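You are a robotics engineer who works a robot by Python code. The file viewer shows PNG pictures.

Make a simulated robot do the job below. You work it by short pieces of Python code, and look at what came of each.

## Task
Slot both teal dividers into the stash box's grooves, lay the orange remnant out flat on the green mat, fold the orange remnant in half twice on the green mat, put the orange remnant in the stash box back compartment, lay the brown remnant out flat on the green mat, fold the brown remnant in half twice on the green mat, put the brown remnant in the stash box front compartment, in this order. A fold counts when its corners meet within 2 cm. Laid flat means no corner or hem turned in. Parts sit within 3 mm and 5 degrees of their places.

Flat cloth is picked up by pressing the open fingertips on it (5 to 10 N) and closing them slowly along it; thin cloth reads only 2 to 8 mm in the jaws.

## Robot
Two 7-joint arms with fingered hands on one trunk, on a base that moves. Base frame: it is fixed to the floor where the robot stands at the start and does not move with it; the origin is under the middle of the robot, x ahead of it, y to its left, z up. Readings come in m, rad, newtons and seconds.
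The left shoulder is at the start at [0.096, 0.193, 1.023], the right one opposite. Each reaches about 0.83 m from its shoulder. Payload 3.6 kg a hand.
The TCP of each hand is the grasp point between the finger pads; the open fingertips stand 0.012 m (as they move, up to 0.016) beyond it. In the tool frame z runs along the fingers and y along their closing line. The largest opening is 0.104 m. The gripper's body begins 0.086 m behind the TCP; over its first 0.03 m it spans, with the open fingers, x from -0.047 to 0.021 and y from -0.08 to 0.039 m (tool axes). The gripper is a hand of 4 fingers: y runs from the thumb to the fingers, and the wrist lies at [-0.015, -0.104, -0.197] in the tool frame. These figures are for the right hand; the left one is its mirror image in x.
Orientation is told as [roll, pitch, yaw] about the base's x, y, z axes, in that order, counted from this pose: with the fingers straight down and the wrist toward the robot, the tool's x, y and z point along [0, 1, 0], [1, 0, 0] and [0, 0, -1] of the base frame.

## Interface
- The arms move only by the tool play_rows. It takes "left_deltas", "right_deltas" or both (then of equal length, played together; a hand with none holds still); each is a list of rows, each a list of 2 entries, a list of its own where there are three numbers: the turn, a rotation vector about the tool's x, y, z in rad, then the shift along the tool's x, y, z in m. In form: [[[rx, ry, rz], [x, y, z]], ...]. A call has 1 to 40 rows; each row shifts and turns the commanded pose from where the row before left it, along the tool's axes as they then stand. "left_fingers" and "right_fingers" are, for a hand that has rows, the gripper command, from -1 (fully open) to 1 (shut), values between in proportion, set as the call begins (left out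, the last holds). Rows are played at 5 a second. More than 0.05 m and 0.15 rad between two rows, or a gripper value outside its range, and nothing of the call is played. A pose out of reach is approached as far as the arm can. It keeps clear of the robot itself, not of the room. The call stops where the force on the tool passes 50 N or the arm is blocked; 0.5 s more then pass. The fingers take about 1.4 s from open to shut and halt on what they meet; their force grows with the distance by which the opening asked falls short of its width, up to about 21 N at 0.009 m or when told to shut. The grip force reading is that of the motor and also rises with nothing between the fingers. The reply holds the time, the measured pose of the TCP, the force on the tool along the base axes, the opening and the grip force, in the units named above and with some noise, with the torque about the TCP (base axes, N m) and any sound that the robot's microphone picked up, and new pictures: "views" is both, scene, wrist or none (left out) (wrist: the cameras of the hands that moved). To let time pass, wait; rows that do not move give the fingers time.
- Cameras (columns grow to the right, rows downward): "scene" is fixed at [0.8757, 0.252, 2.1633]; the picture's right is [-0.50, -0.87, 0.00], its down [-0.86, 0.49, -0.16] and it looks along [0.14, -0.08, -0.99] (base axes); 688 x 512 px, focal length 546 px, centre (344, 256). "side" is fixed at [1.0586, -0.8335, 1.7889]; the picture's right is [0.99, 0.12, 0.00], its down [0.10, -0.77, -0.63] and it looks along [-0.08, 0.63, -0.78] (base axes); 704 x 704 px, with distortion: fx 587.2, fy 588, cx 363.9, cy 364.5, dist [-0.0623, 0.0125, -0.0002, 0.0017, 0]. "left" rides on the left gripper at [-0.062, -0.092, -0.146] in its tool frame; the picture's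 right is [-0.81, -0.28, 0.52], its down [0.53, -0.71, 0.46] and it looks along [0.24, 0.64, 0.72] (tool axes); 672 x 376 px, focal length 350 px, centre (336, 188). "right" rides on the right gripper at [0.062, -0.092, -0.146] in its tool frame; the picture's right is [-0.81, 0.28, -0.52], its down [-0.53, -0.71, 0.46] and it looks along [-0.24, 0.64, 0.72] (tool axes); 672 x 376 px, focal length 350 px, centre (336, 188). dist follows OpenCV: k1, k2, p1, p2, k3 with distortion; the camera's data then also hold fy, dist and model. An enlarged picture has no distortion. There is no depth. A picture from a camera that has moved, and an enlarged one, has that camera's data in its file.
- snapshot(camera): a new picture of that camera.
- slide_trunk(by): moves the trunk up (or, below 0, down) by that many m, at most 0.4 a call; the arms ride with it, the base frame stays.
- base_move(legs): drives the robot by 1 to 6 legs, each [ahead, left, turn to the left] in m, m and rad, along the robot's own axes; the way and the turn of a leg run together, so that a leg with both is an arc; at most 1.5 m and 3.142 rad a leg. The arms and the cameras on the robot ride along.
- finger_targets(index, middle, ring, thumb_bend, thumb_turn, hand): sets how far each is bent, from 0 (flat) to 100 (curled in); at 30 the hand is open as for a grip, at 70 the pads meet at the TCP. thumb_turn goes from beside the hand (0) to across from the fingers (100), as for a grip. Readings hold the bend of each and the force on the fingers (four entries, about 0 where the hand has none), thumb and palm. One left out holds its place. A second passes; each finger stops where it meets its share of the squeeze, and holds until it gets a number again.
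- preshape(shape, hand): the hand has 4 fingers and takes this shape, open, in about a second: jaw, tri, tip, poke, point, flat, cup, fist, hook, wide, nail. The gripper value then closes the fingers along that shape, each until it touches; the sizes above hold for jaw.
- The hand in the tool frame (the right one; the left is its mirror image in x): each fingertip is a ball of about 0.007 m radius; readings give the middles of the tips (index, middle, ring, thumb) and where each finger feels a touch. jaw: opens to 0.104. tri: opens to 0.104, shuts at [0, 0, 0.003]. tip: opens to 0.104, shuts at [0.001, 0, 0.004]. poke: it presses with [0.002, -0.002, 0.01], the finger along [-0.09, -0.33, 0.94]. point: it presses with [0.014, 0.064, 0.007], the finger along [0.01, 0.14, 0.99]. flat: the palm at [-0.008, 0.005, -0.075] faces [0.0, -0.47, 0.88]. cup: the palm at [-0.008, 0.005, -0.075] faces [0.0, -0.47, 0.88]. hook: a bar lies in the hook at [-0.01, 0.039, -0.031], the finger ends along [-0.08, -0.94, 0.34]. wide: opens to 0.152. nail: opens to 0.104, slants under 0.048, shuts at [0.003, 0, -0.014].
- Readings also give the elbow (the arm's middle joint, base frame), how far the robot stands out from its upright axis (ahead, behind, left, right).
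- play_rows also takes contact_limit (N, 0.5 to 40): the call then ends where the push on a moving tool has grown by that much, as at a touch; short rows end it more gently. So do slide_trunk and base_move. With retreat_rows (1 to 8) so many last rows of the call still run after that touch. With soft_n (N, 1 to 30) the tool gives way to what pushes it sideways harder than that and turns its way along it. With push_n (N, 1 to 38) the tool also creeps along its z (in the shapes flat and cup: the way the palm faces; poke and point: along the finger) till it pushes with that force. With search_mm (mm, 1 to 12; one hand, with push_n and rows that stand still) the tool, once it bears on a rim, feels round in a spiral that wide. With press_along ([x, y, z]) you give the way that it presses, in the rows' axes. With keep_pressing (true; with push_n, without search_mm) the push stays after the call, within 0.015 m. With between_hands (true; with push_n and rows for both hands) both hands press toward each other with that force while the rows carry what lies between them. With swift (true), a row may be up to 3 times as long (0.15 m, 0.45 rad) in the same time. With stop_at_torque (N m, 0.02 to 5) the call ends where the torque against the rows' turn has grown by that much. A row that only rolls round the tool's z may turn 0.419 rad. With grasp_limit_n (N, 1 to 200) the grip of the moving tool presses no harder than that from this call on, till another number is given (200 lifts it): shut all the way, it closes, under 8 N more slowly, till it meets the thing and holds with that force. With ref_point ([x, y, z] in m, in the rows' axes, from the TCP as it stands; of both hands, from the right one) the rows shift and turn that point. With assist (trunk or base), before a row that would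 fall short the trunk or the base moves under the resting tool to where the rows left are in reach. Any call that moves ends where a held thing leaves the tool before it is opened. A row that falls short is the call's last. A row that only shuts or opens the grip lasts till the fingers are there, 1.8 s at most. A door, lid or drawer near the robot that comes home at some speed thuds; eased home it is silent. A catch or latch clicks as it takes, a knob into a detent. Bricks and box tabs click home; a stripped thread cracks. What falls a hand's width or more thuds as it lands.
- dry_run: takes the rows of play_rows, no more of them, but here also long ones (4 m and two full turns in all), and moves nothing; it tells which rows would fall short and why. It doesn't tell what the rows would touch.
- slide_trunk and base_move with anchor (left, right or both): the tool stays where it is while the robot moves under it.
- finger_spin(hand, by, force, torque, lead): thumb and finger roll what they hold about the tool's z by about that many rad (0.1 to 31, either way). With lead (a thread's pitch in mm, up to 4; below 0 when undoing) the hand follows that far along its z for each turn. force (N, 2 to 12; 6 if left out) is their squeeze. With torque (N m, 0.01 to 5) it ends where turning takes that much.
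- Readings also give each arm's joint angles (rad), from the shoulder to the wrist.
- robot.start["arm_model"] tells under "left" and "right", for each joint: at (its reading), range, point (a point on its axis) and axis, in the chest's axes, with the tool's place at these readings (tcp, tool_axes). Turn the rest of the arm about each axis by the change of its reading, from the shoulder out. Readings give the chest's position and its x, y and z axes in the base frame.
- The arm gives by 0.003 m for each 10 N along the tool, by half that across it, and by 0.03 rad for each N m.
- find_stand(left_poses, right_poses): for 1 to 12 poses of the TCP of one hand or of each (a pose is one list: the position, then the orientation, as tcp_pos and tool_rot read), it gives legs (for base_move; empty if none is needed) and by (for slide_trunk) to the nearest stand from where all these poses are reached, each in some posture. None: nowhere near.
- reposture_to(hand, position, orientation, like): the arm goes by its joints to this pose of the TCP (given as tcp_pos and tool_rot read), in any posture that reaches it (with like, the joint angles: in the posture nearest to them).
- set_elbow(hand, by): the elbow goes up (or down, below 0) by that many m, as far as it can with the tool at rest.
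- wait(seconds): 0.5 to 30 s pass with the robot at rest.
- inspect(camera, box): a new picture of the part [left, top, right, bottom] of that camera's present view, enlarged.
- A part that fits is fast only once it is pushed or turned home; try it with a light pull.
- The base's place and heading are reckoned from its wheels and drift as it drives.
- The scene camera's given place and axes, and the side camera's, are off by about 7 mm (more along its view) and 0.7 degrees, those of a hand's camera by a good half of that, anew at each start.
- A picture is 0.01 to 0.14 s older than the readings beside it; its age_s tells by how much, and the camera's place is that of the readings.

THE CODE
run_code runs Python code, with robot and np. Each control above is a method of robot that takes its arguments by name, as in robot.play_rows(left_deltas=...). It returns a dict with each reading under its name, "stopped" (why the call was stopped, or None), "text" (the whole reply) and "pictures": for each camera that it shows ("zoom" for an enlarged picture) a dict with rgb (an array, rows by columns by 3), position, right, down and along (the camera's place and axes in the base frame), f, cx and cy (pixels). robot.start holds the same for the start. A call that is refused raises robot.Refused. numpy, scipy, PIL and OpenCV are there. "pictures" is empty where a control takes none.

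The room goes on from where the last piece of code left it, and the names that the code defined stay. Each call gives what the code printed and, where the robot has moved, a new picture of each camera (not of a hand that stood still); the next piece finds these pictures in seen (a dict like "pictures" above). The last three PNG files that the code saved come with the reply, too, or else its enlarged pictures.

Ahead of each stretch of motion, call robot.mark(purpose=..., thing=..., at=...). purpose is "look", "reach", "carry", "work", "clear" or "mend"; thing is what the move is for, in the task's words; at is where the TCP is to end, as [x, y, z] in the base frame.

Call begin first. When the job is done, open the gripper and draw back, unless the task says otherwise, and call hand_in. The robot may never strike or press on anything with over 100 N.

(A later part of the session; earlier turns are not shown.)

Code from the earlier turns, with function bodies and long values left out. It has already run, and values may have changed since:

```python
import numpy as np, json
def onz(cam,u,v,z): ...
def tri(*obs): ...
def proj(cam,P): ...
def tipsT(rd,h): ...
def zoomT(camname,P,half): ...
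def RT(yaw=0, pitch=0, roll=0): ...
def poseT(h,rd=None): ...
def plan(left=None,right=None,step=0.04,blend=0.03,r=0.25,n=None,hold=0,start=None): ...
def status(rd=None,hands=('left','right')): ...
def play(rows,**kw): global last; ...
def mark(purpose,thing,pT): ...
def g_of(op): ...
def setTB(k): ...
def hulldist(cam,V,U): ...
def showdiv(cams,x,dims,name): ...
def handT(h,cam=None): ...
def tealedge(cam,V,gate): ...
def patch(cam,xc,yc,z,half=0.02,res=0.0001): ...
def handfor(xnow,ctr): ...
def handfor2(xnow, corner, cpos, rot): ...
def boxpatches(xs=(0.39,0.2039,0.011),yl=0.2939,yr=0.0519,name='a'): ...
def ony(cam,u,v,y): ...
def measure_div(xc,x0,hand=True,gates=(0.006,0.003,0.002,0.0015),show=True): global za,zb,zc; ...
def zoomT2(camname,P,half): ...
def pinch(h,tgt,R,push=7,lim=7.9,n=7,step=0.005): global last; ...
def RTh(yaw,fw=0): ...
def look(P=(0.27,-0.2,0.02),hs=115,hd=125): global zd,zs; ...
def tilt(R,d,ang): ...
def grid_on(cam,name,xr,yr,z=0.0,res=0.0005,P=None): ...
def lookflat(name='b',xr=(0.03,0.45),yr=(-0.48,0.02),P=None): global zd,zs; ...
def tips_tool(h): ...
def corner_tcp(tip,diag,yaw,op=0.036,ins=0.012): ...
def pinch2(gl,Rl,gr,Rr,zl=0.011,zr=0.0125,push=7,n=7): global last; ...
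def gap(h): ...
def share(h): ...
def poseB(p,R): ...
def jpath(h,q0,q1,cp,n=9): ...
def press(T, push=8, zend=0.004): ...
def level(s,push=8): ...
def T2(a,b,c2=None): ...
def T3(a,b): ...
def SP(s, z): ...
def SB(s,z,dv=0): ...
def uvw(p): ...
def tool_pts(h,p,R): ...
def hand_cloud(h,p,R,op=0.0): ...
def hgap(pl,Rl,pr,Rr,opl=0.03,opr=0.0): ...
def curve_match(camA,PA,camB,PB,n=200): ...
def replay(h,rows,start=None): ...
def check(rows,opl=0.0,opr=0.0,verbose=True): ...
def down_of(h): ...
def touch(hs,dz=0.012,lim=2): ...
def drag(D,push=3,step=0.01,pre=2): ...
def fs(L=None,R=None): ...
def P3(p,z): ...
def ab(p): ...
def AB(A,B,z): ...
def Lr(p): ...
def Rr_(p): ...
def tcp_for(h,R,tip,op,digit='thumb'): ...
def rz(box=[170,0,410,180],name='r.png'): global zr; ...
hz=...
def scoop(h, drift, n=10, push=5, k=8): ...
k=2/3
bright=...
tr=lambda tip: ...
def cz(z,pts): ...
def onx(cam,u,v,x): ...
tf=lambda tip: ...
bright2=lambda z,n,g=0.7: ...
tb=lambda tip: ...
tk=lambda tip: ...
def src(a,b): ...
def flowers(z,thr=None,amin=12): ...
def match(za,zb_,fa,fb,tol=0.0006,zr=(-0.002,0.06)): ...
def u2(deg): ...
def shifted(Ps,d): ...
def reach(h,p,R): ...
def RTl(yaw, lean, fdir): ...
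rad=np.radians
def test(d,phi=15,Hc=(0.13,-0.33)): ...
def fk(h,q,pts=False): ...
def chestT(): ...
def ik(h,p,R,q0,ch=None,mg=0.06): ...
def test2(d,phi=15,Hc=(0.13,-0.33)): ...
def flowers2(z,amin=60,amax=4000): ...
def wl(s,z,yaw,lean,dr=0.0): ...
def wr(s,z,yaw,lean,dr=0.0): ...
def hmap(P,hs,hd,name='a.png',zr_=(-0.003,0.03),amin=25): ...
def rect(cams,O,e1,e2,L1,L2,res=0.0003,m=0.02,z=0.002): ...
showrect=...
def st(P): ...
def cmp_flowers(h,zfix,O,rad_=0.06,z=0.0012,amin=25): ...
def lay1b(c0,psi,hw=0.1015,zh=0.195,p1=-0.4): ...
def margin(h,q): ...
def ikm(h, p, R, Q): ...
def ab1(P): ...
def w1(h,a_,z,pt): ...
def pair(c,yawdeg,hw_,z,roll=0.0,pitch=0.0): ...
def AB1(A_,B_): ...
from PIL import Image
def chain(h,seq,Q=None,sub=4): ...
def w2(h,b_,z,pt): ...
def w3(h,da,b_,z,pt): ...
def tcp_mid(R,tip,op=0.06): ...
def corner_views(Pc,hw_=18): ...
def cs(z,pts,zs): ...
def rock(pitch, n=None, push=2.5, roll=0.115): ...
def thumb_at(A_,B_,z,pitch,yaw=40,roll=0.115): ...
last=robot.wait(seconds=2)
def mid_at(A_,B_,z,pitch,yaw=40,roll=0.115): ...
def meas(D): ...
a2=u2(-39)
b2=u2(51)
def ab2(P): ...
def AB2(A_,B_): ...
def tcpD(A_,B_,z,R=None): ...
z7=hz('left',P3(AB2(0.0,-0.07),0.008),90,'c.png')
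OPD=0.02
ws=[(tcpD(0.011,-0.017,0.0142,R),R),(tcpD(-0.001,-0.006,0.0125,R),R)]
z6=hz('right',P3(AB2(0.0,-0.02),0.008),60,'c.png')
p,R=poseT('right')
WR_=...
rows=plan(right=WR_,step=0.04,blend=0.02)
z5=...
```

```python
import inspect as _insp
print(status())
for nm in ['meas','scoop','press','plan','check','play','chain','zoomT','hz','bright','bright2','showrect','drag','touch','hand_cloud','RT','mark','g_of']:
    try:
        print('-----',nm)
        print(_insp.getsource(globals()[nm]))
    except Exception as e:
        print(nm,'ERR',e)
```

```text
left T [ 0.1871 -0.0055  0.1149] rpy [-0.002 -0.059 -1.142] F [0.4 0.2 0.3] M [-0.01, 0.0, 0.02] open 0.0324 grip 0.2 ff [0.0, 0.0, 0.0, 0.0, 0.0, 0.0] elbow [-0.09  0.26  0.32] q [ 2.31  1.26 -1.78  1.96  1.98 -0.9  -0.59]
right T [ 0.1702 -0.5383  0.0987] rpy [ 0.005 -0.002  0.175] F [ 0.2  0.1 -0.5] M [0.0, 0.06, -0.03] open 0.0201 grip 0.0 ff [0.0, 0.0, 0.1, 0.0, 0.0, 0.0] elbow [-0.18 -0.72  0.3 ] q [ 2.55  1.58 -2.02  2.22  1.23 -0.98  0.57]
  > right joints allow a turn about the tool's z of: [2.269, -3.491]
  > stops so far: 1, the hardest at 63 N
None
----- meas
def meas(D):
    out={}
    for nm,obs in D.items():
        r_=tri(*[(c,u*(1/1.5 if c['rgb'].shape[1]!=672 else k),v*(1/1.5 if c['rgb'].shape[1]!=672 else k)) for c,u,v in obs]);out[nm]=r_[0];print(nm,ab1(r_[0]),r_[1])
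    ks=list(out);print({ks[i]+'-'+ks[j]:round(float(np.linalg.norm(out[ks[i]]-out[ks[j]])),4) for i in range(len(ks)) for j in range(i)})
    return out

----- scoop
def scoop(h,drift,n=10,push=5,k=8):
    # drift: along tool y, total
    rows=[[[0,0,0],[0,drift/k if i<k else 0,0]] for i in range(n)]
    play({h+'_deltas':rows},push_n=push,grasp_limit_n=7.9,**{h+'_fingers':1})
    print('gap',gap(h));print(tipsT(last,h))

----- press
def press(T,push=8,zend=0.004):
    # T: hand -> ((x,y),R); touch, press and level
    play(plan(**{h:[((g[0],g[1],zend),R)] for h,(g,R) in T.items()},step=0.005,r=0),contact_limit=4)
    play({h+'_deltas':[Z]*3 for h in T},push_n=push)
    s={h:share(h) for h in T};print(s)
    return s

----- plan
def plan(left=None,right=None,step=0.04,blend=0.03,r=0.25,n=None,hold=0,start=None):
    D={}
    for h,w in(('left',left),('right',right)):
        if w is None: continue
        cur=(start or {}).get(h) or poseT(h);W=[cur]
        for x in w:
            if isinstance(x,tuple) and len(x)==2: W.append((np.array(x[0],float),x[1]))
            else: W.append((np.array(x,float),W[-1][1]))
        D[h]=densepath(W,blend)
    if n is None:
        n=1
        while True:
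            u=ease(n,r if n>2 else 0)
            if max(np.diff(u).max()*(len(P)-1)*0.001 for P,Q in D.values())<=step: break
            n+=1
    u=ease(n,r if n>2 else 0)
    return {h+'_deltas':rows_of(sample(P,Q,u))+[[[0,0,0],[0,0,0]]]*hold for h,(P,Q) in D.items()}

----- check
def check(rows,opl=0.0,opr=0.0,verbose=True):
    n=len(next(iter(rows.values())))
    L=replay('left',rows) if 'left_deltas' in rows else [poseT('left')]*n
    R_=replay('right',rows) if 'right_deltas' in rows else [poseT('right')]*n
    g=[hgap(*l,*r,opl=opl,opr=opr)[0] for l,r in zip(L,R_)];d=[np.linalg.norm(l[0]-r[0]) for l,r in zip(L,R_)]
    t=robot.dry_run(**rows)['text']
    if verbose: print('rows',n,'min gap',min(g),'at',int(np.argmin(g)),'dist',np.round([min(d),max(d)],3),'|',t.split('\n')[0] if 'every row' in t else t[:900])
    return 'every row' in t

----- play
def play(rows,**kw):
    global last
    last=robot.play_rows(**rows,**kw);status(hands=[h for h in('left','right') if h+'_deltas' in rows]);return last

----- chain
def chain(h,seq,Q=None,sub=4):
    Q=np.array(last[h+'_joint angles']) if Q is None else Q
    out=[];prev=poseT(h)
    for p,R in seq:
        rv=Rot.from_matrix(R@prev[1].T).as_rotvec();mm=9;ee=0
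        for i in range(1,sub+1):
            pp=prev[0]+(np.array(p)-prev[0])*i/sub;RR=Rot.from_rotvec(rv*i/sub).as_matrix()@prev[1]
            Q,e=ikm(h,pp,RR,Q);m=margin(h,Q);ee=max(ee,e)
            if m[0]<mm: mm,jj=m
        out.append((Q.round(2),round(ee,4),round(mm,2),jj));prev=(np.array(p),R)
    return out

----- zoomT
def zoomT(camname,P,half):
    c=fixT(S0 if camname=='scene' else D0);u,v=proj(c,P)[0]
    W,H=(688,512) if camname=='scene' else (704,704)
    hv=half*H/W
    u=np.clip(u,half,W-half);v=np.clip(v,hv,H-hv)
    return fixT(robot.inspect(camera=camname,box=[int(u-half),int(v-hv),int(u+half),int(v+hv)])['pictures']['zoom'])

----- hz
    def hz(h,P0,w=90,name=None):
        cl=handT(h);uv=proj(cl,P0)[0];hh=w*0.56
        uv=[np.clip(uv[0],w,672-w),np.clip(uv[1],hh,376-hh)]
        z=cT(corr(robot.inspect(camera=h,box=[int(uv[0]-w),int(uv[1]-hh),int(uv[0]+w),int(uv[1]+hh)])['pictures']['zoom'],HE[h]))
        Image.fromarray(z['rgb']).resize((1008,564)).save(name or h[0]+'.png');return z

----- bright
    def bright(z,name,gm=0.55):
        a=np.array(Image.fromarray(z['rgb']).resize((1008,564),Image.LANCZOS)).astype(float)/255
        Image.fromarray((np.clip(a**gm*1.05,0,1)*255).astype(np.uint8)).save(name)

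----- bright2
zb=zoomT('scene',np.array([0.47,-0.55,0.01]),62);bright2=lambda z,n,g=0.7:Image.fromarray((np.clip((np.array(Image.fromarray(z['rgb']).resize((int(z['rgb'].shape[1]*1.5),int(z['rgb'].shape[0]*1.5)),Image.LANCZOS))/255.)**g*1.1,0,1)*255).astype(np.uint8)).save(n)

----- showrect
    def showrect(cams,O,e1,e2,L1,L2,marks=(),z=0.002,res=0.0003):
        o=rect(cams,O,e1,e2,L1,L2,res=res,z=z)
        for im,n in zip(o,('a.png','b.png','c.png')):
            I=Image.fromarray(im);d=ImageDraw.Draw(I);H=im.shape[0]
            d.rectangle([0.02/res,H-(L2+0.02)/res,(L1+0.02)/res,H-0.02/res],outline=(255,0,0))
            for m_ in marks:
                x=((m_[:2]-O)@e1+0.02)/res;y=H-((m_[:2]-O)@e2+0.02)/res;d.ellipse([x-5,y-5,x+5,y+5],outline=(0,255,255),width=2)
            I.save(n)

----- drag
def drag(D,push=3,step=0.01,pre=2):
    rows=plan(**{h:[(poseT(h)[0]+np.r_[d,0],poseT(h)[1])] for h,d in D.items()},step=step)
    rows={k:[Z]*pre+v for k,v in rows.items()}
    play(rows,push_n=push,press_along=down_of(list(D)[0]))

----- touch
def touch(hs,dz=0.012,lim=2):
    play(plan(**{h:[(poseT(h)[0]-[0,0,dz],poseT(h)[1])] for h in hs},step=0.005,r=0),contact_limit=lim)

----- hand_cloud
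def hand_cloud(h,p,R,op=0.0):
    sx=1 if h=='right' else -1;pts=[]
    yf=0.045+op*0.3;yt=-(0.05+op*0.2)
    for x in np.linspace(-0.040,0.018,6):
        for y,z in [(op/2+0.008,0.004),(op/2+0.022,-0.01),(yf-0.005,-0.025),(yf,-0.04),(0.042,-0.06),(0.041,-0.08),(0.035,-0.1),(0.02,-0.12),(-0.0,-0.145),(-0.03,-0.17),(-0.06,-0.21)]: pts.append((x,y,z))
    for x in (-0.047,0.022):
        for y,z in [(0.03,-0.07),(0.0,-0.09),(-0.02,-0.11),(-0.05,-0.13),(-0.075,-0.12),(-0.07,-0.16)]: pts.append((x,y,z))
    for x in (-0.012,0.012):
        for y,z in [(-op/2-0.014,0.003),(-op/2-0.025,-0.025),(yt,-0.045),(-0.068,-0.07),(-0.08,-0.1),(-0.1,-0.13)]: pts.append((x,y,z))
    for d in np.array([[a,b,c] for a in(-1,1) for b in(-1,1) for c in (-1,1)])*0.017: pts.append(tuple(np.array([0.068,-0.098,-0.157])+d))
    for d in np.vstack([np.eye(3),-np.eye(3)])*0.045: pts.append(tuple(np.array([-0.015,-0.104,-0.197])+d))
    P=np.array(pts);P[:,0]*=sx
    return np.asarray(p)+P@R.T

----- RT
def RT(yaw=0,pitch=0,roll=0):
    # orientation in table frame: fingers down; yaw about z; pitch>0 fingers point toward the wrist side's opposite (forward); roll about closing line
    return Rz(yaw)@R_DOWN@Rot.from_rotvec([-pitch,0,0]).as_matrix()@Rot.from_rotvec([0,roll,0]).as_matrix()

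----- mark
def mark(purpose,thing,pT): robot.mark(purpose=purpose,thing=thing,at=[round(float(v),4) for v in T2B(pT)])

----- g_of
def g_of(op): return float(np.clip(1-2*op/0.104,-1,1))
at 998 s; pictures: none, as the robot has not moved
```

```python
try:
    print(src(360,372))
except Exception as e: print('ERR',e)
zA=zoomT('scene',P3(AB2(0.09,-0.065),0.01),55);bright2(zA,'a.png',0.7)
zB=zoomT('side',P3(AB2(0.09,-0.065),0.01),70);bright2(zB,'b.png',0.7)
zC=zoomT('scene',np.array([0.18,0.16,0.03]),110);bright2(zC,'c.png',0.8)
```

```text
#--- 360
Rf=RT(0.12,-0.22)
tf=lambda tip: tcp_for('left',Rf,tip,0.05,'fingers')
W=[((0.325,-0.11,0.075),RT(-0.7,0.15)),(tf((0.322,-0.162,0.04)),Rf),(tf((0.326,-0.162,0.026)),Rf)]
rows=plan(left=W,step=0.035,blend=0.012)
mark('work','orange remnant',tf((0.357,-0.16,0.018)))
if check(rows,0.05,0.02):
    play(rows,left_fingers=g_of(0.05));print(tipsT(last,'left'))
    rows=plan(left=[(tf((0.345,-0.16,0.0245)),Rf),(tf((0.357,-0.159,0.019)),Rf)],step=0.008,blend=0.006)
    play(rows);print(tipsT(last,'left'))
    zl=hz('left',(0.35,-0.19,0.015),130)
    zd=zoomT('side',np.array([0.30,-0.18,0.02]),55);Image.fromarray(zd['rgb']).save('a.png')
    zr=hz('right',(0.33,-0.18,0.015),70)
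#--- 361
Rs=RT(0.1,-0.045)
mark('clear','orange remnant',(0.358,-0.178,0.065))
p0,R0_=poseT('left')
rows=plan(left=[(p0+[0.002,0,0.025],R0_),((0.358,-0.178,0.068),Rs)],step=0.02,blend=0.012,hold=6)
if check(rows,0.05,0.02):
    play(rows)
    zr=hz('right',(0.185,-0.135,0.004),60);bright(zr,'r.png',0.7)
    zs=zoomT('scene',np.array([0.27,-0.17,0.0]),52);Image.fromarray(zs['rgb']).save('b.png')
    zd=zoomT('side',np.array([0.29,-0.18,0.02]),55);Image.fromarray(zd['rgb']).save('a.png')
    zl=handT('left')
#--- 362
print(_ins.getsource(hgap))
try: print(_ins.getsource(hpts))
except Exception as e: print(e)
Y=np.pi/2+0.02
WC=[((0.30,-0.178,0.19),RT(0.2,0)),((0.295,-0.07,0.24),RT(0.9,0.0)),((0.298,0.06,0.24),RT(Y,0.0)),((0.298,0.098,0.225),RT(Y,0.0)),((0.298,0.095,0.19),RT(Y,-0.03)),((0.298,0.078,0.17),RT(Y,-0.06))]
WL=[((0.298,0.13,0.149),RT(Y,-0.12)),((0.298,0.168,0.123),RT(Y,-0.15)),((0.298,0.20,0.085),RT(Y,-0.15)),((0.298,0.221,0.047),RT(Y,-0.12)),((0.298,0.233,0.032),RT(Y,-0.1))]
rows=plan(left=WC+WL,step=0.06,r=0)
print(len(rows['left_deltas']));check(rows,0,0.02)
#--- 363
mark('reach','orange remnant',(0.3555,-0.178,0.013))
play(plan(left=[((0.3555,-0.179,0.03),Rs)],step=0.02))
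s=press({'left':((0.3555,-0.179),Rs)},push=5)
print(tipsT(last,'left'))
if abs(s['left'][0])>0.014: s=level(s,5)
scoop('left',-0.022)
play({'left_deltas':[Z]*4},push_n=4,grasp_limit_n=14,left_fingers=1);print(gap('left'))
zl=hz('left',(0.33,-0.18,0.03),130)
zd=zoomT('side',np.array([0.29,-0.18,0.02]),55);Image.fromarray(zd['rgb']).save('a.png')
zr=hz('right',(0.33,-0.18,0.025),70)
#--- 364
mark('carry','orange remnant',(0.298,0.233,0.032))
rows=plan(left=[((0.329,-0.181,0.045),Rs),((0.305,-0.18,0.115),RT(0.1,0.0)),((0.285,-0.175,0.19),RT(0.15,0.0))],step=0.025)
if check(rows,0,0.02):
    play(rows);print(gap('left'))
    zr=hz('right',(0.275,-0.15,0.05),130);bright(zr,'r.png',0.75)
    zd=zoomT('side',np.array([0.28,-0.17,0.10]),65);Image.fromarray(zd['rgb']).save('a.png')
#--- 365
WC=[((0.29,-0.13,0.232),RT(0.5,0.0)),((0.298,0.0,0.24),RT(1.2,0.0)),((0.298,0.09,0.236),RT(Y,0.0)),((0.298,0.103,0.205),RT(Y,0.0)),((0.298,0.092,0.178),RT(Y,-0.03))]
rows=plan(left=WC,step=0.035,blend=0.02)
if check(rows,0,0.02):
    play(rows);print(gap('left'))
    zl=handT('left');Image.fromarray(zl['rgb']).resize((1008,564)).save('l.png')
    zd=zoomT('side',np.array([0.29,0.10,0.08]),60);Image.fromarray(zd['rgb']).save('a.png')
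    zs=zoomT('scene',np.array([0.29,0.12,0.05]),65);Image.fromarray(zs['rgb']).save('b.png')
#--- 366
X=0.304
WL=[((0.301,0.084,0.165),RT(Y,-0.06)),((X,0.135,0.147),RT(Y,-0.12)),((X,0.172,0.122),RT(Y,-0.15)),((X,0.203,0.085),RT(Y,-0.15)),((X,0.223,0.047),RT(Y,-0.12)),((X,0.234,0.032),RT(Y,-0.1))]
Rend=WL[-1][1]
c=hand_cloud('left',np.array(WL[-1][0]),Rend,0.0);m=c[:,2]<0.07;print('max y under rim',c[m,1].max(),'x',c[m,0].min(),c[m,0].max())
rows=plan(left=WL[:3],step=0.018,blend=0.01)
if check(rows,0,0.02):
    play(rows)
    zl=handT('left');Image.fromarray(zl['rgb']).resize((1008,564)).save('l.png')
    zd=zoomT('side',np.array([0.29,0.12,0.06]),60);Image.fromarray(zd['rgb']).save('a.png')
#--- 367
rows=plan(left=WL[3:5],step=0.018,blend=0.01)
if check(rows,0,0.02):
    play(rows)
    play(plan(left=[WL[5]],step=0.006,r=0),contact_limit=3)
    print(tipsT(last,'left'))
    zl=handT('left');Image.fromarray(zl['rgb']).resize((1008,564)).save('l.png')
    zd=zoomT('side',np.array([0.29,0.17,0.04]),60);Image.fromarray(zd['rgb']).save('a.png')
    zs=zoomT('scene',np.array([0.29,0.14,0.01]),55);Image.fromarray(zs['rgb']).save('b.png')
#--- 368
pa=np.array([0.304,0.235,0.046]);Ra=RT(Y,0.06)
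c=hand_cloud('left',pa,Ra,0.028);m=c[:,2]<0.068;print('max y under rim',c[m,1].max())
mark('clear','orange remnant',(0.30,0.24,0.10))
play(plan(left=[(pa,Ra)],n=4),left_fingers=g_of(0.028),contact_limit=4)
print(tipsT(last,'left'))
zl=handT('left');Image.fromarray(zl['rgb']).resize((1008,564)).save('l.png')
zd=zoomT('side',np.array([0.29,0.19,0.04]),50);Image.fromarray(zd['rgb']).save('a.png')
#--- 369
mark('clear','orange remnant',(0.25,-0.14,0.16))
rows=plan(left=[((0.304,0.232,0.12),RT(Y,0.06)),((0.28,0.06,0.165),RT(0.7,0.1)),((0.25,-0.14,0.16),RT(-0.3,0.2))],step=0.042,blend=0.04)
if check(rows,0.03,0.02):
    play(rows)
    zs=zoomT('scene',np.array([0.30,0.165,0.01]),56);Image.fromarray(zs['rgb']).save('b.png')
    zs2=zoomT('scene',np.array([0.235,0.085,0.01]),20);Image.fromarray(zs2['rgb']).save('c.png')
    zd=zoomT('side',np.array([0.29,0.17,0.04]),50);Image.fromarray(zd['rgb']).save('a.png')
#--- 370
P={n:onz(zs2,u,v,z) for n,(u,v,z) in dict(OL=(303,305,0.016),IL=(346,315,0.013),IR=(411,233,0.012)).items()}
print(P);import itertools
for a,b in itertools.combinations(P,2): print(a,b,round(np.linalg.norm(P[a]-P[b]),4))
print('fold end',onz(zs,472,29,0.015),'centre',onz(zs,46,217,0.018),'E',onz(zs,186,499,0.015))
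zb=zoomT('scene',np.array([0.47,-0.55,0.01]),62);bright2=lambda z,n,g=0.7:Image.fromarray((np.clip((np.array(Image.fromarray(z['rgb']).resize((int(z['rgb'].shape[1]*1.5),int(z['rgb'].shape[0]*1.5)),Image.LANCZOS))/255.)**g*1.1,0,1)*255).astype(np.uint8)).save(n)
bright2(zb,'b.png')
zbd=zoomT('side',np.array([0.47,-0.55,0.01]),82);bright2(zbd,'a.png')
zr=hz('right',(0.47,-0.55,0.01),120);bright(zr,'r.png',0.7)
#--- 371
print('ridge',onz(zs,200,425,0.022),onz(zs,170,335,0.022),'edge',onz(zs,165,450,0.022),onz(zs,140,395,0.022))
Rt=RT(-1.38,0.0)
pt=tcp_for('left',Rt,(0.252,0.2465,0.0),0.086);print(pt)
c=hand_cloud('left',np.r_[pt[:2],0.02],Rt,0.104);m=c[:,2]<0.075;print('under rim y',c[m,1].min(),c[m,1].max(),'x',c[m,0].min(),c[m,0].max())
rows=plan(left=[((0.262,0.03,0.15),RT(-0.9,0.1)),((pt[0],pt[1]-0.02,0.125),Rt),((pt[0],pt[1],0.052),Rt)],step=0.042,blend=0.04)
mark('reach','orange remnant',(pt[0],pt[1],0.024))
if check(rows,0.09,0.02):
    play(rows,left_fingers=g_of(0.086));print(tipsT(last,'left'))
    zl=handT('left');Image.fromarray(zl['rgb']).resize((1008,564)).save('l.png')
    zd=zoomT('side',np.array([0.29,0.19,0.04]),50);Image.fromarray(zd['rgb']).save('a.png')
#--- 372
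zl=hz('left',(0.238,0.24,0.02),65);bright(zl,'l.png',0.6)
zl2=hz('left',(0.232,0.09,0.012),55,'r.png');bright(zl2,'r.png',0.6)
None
at 998 s; pictures: a.png, b.png, c.png
```

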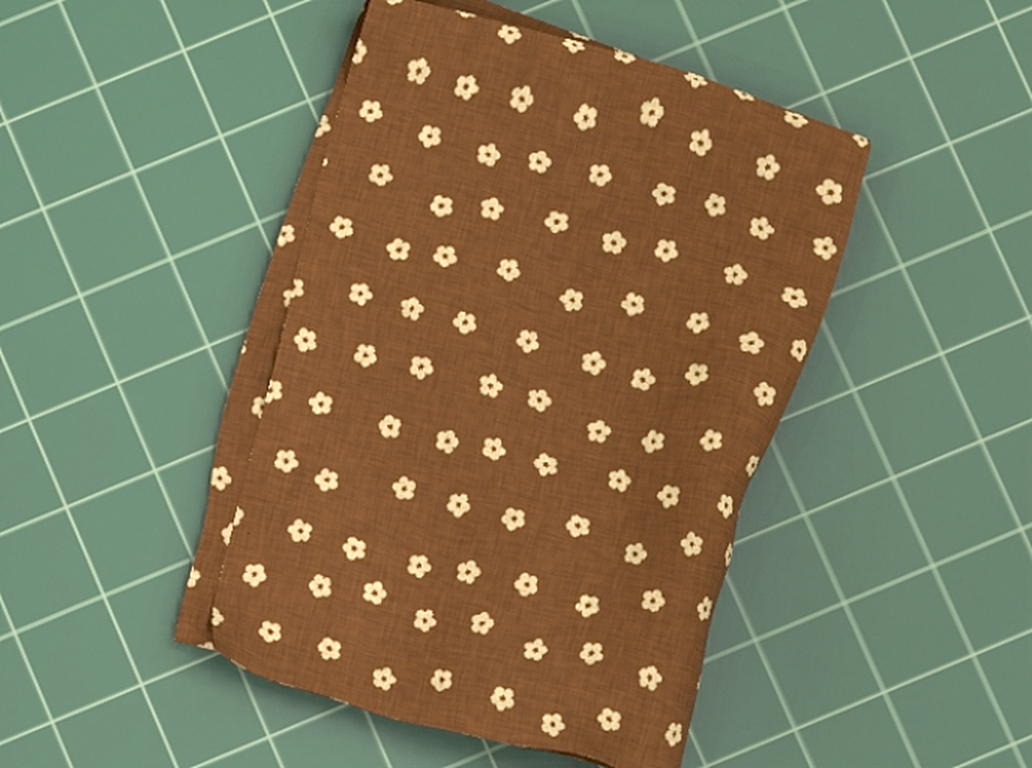

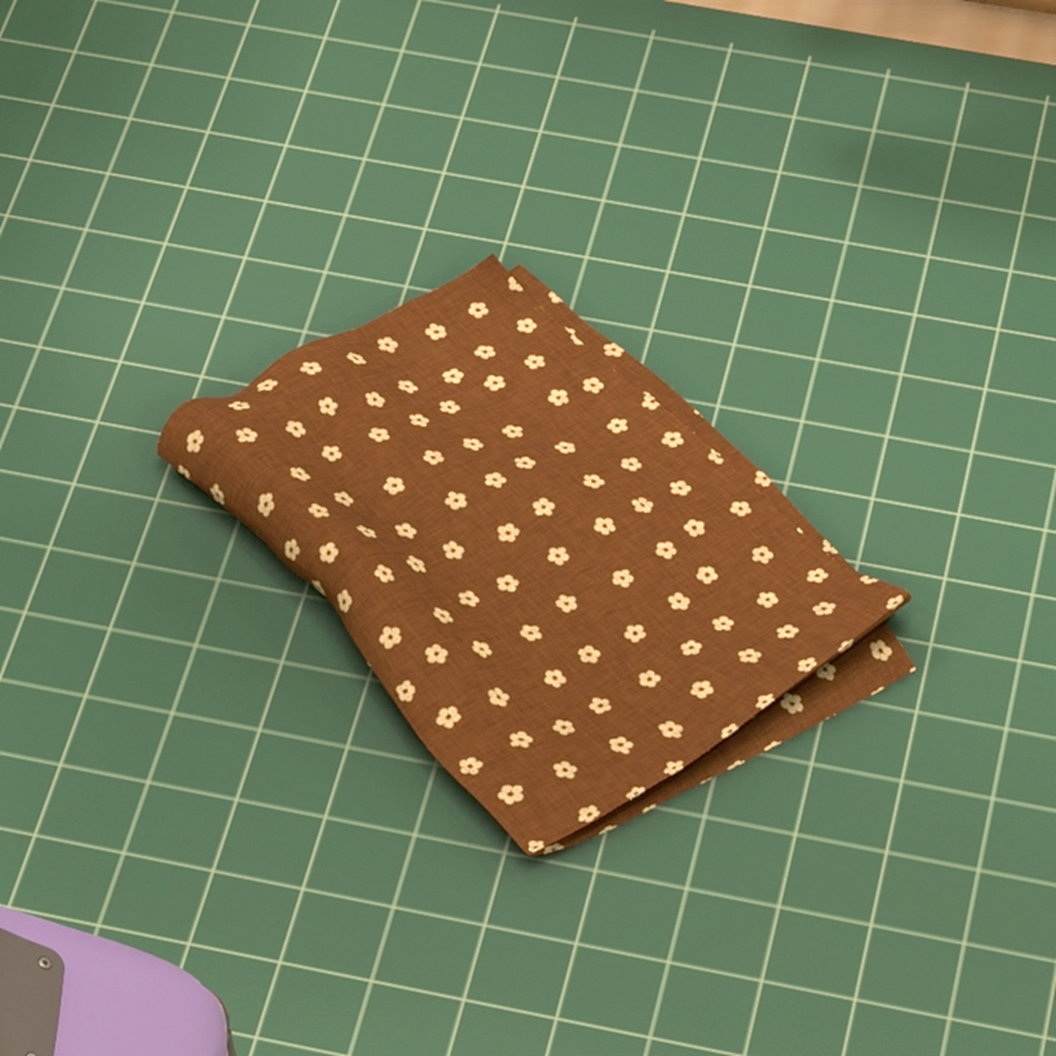

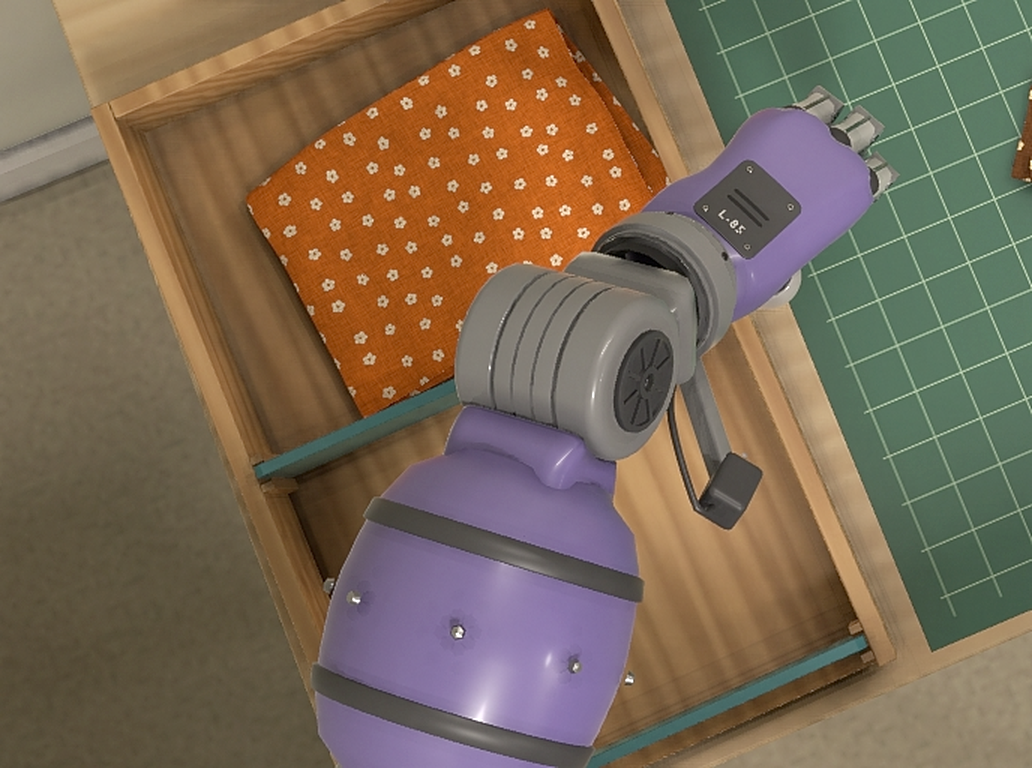

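```python
Pc=P3(AB2(0.0,0.0),0.008)
zA=zoomT('scene',Pc,20);bright2(zA,'a.png',0.6)
zB=zoomT('side',Pc,22);bright2(zB,'b.png',0.6)
z5=hz('left',Pc,60,'l.png');bright(z5,'l.png',0.5)
```

```text
at 998 s; pictures: a.png, b.png, l.png
```

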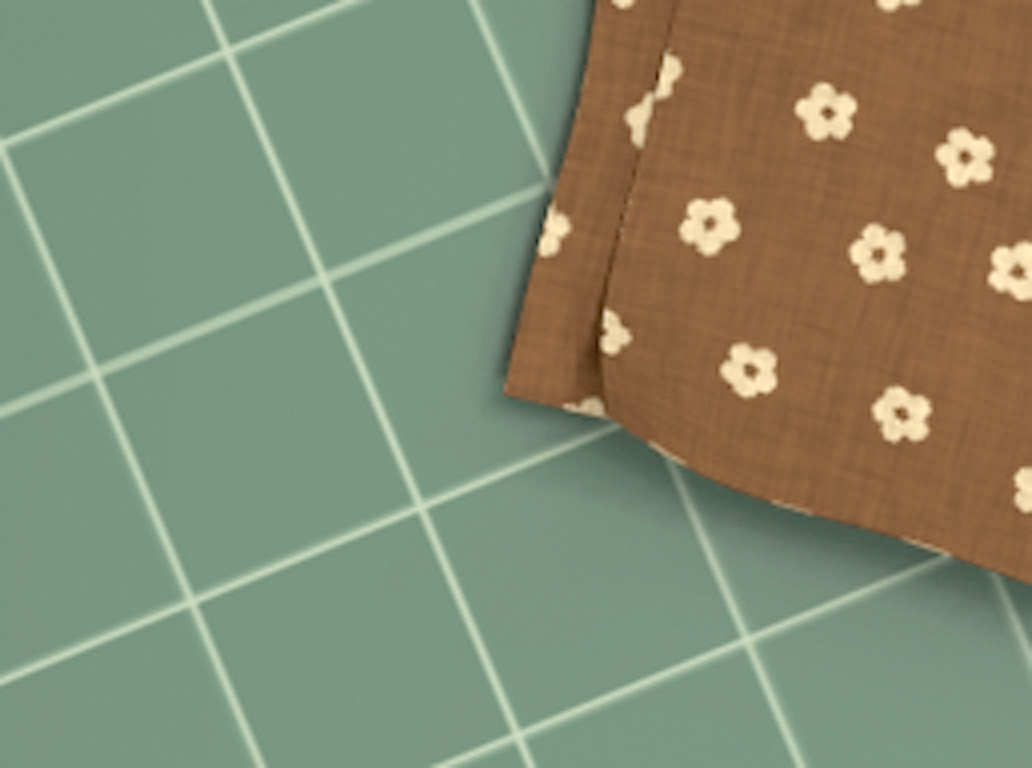

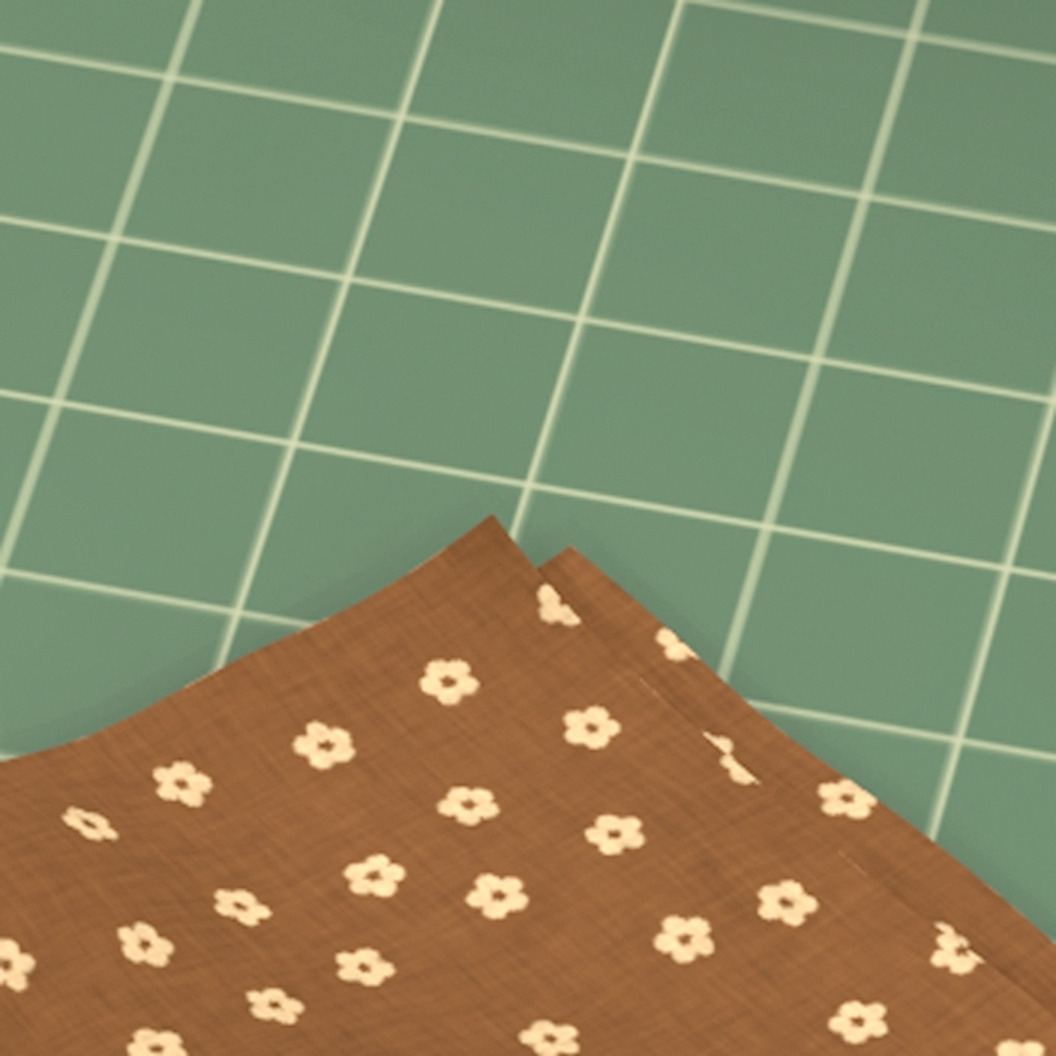

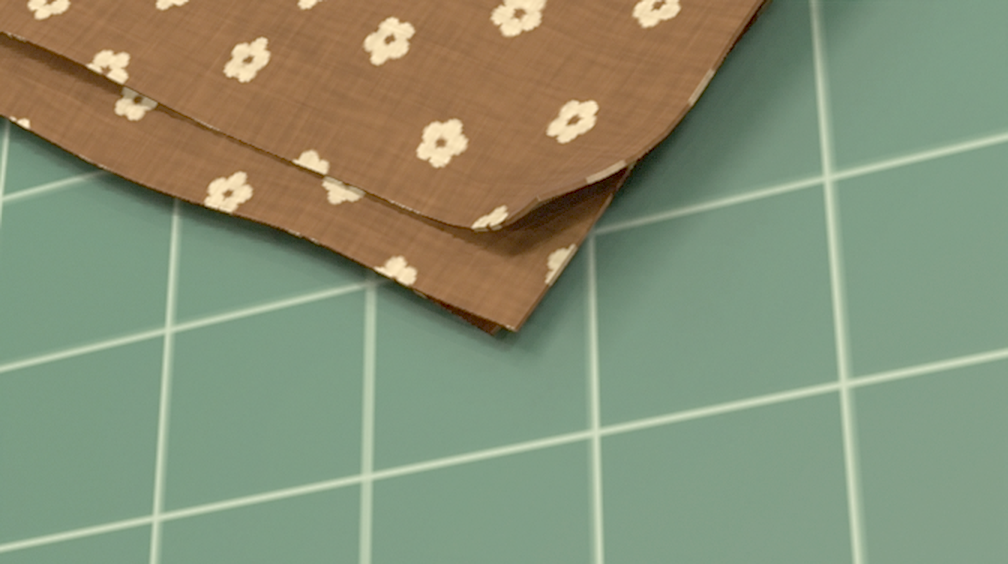

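```python
o=meas(dict(D=[(zA,605,405),(zB,493,516),(z5,540,200)],W=[(zA,505,392),(zB,571,547),(z5,515,330)]))
for n,p in o.items(): print(n,ab2(p),p)
print('Rc',ab2(onz(z5,495*k,335*k,0.003)))
Pe=P3(AB2(0.186,0.0),0.01)
zA2=zoomT('scene',Pe,20);bright2(zA2,'a.png',0.6)
zB2=zoomT('side',Pe,22);bright2(zB2,'b.png',0.6)
z6=hz('left',Pe,50,'l.png');bright(z6,'l.png',0.5)
```

```text
D [0.0136 0.0379 0.0143] [0.0011, 0.0004, 0.0011]
W [0.0118 0.048  0.0036] [0.0007, 0.0005, 0.0009]
{'W-D': 0.0149}
D [ 0.0001 -0.0073  0.0143] [ 0.1777 -0.1211  0.0143]
W [0.0003 0.0031 0.0036] [ 0.1844 -0.1131  0.0036]
Rc [0.0015 0.0041 0.003 ]
at 998 s; pictures: a.png, b.png, l.png
```

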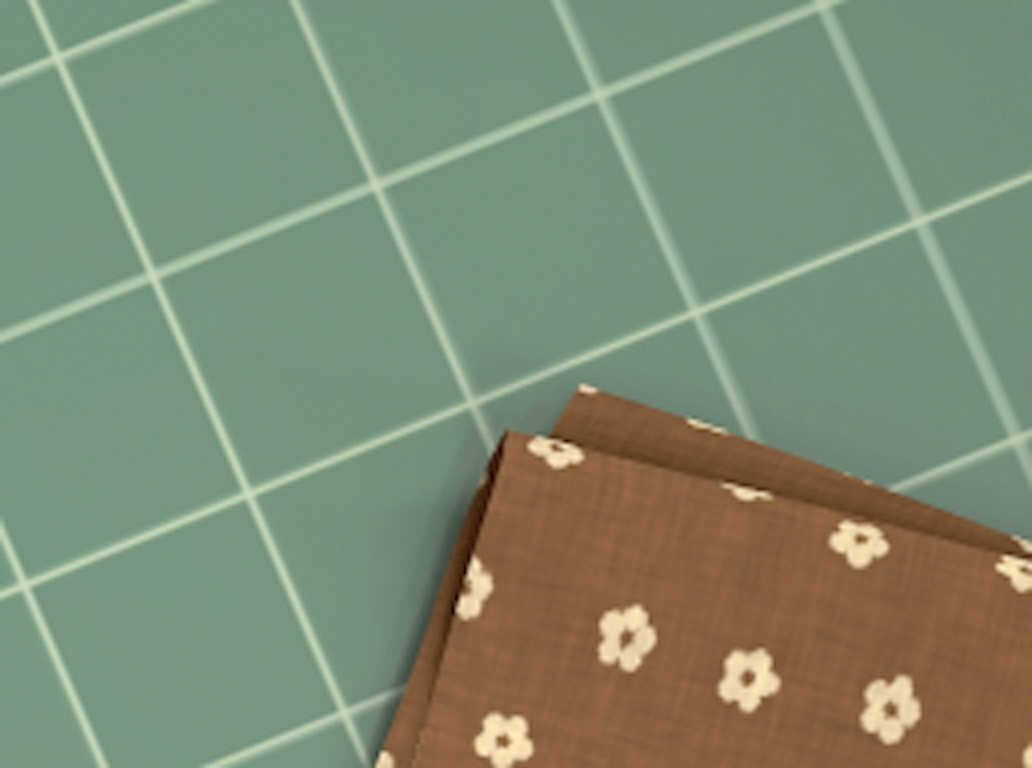

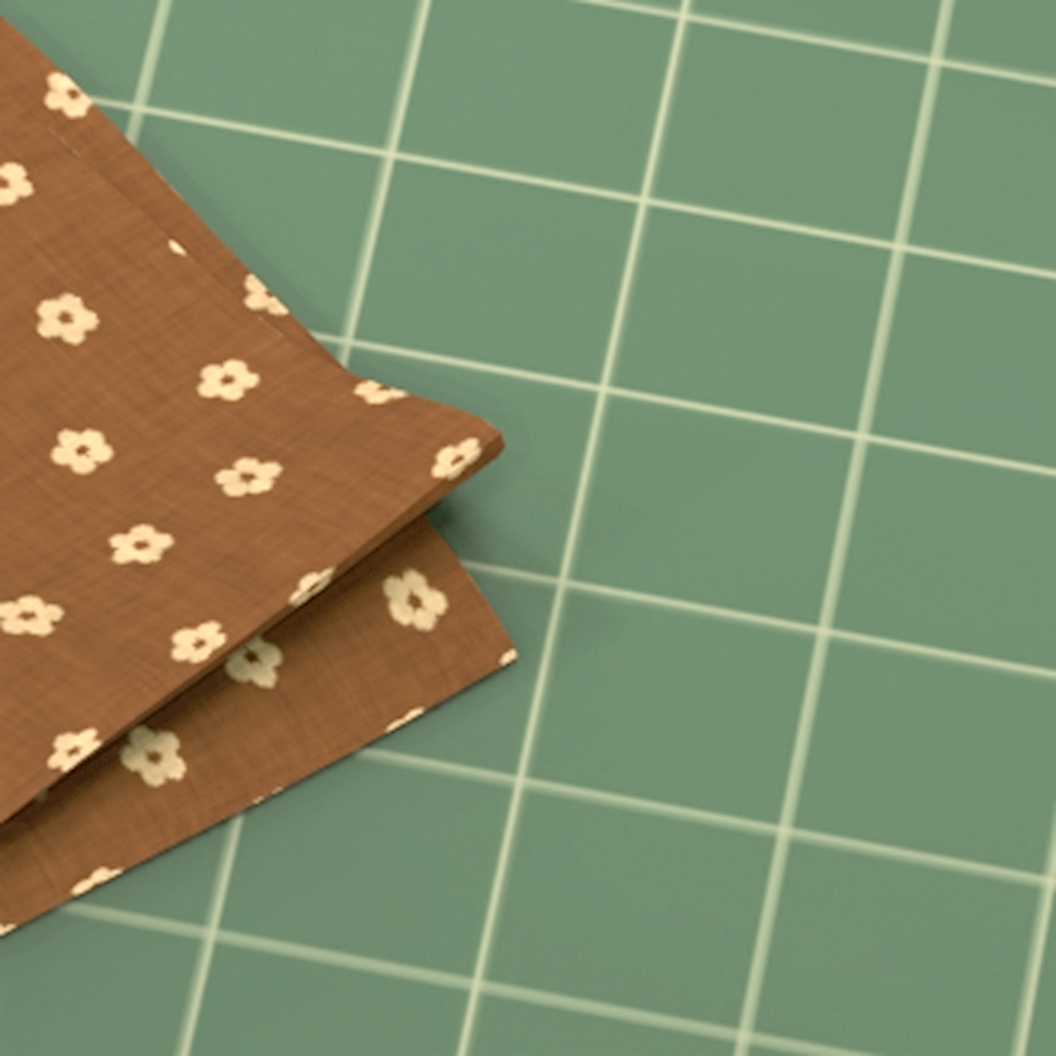

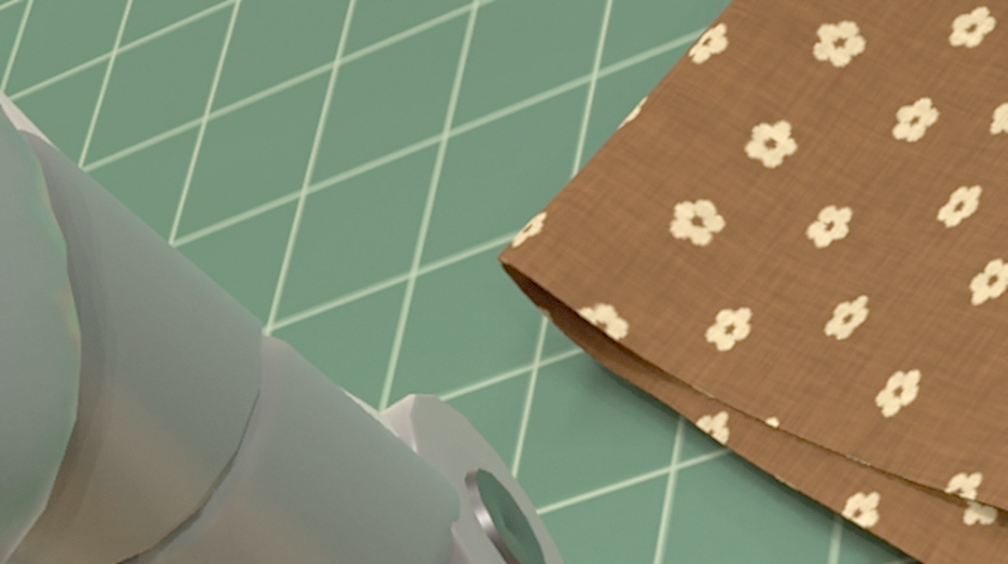

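```python
o=meas(dict(T=[(zA2,508,432),(zB2,500,436),(z6,500,258)],B=[(zA2,582,384),(zB2,517,657)]))
for n,p in o.items(): print(n,ab2(p),p)
```

```text
T [0.1876 0.0796 0.0179] [0.0004, 0.0004, 0.0008]
B [0.2006 0.0761 0.0011] [0.0, 0.0]
{'B-T': 0.0215}
T [0.179  0.0005 0.0179] [ 0.3216 -0.2276  0.0179]
B [ 0.1911 -0.0054  0.0011] [ 0.3273 -0.2398  0.0011]
at 998 s; pictures: none, as the robot has not moved
```

```python
Pe=P3(AB2(0.18,-0.065),0.01)
zA3=zoomT('scene',Pe,40);bright2(zA3,'a.png',0.6)
zB3=zoomT('side',Pe,36);bright2(zB3,'b.png',0.6)
cr=handT('right');print(proj(cr,Pe))
Image.fromarray(cr['rgb']).resize((1008,564)).save('r.png')
```

```text
[[108.056   -6.5359]]
at 998 s; pictures: a.png, b.png, r.png
```

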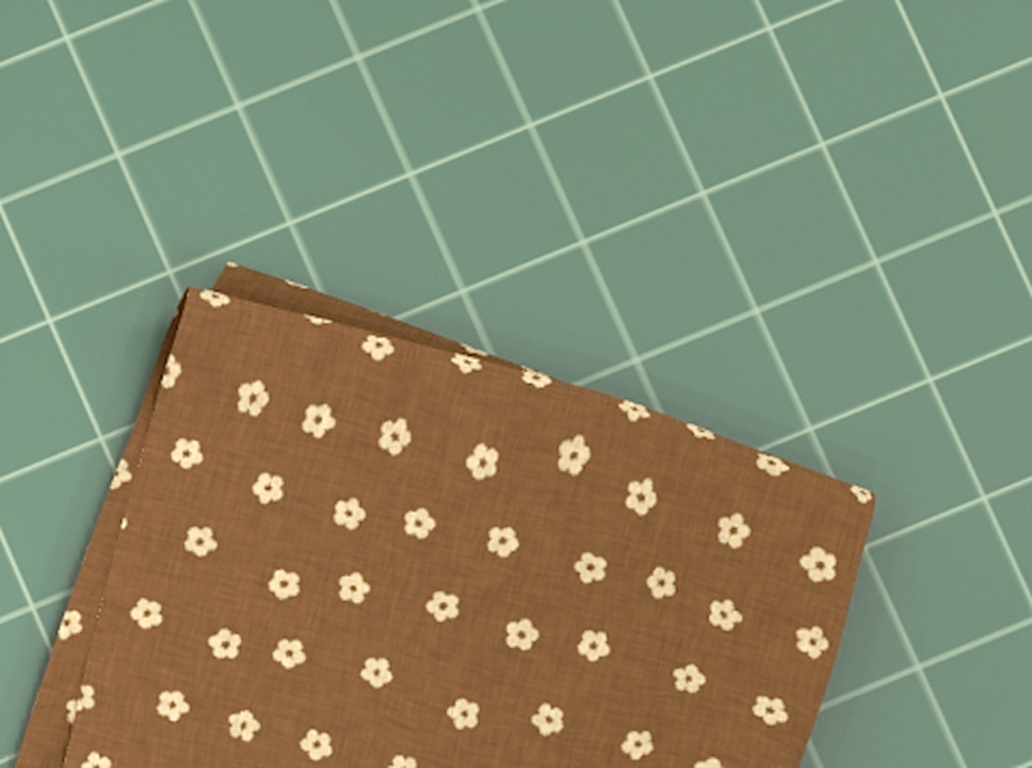

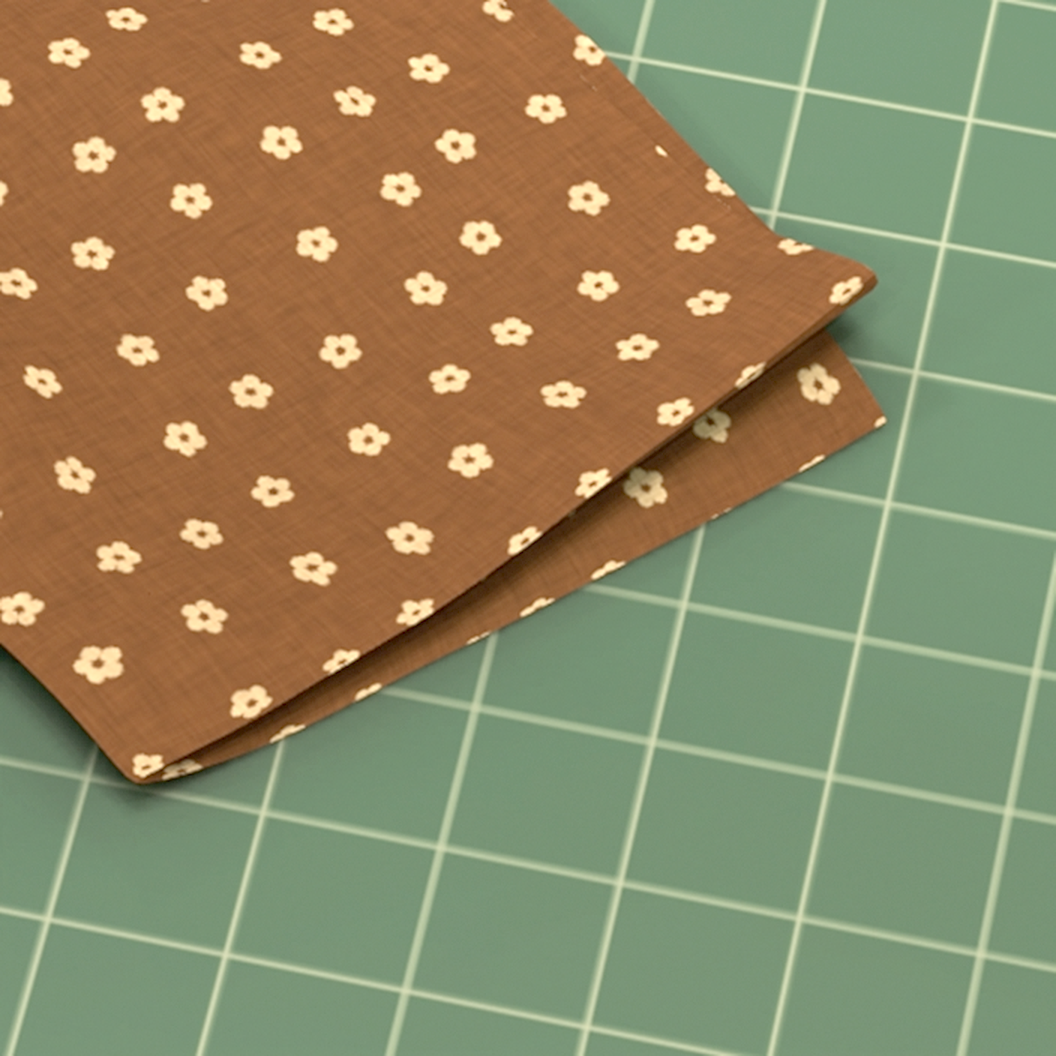

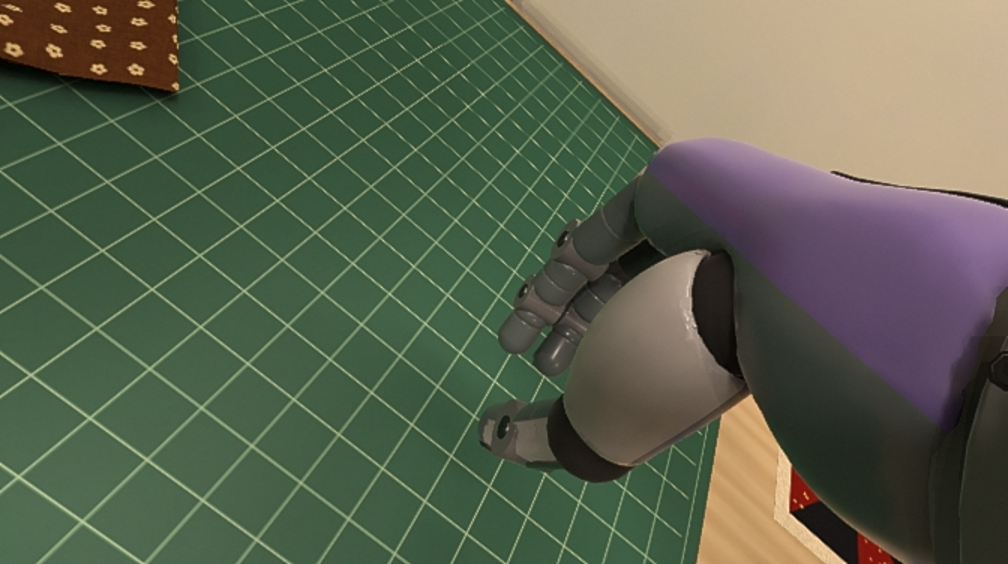

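```python
F=[((862,494),(147,765)),((772,463),(250,702)),((701,431),(341,660)),((634,410),(415,611)),((535,378),(525,540)),((466,361),(593,483)),((377,346),(675,411)),((317,319),(750,376)),((214,297),(846,290)),((189,289),(874,278))]
for a,b in F:
    r_=tri((zA3,a[0]/1.5,a[1]/1.5),(zB3,b[0]/1.5,b[1]/1.5));print(ab2(r_[0]),r_[1])
print('2nd row')
for a,b in [((818,564),(98,663)),((733,530),(203,617)),((640,496),(313,568)),((573,454),(410,538)),((482,461),(470,460)),((394,435),(563,394)),((318,419),(637,347)),((253,397),(708,303)),((186,453),(694,238))]:
    r_=tri((zA3,a[0]/1.5,a[1]/1.5),(zB3,b[0]/1.5,b[1]/1.5));print(ab2(r_[0]),r_[1])
```

```text
[ 0.1792 -0.1339  0.0083] [0.0, 0.0]
[ 0.1798 -0.1158  0.0093] [0.0001, 0.0001]
[ 0.182  -0.1011  0.0097] [0.0, 0.0]
[ 0.1821 -0.0876  0.0106] [0.0001, 0.0001]
[ 0.1824 -0.0677  0.012 ] [0.0001, 0.0001]
[ 0.1813 -0.0541  0.0138] [0.0002, 0.0002]
[ 0.179  -0.0369  0.0151] [0.0001, 0.0001]
[ 0.1808 -0.0244  0.0156] [0.0, 0.0]
[ 0.1786 -0.0044  0.0184] [0.0001, 0.0001]
[0.179  0.0007 0.0178] [0.0, 0.0]
2nd row
[ 0.1626 -0.1293  0.011 ] [0.0002, 0.0002]
[ 0.1647 -0.112   0.0103] [0.0002, 0.0002]
[ 0.1665 -0.0933  0.009 ] [0.0001, 0.0001]
[ 0.1707 -0.0789  0.0092] [0.0002, 0.0002]
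[ 0.1646 -0.0625  0.0088] [0.0002, 0.0002]
[ 0.1643 -0.0449  0.0105] [0.0002, 0.0002]
[ 0.1635 -0.0301  0.0096] [0.0001, 0.0001]
[ 0.1639 -0.017   0.0105] [0.0001, 0.0001]
[ 0.1507 -0.0077  0.0063] [0.0002, 0.0002]
at 998 s; pictures: none, as the robot has not moved
```

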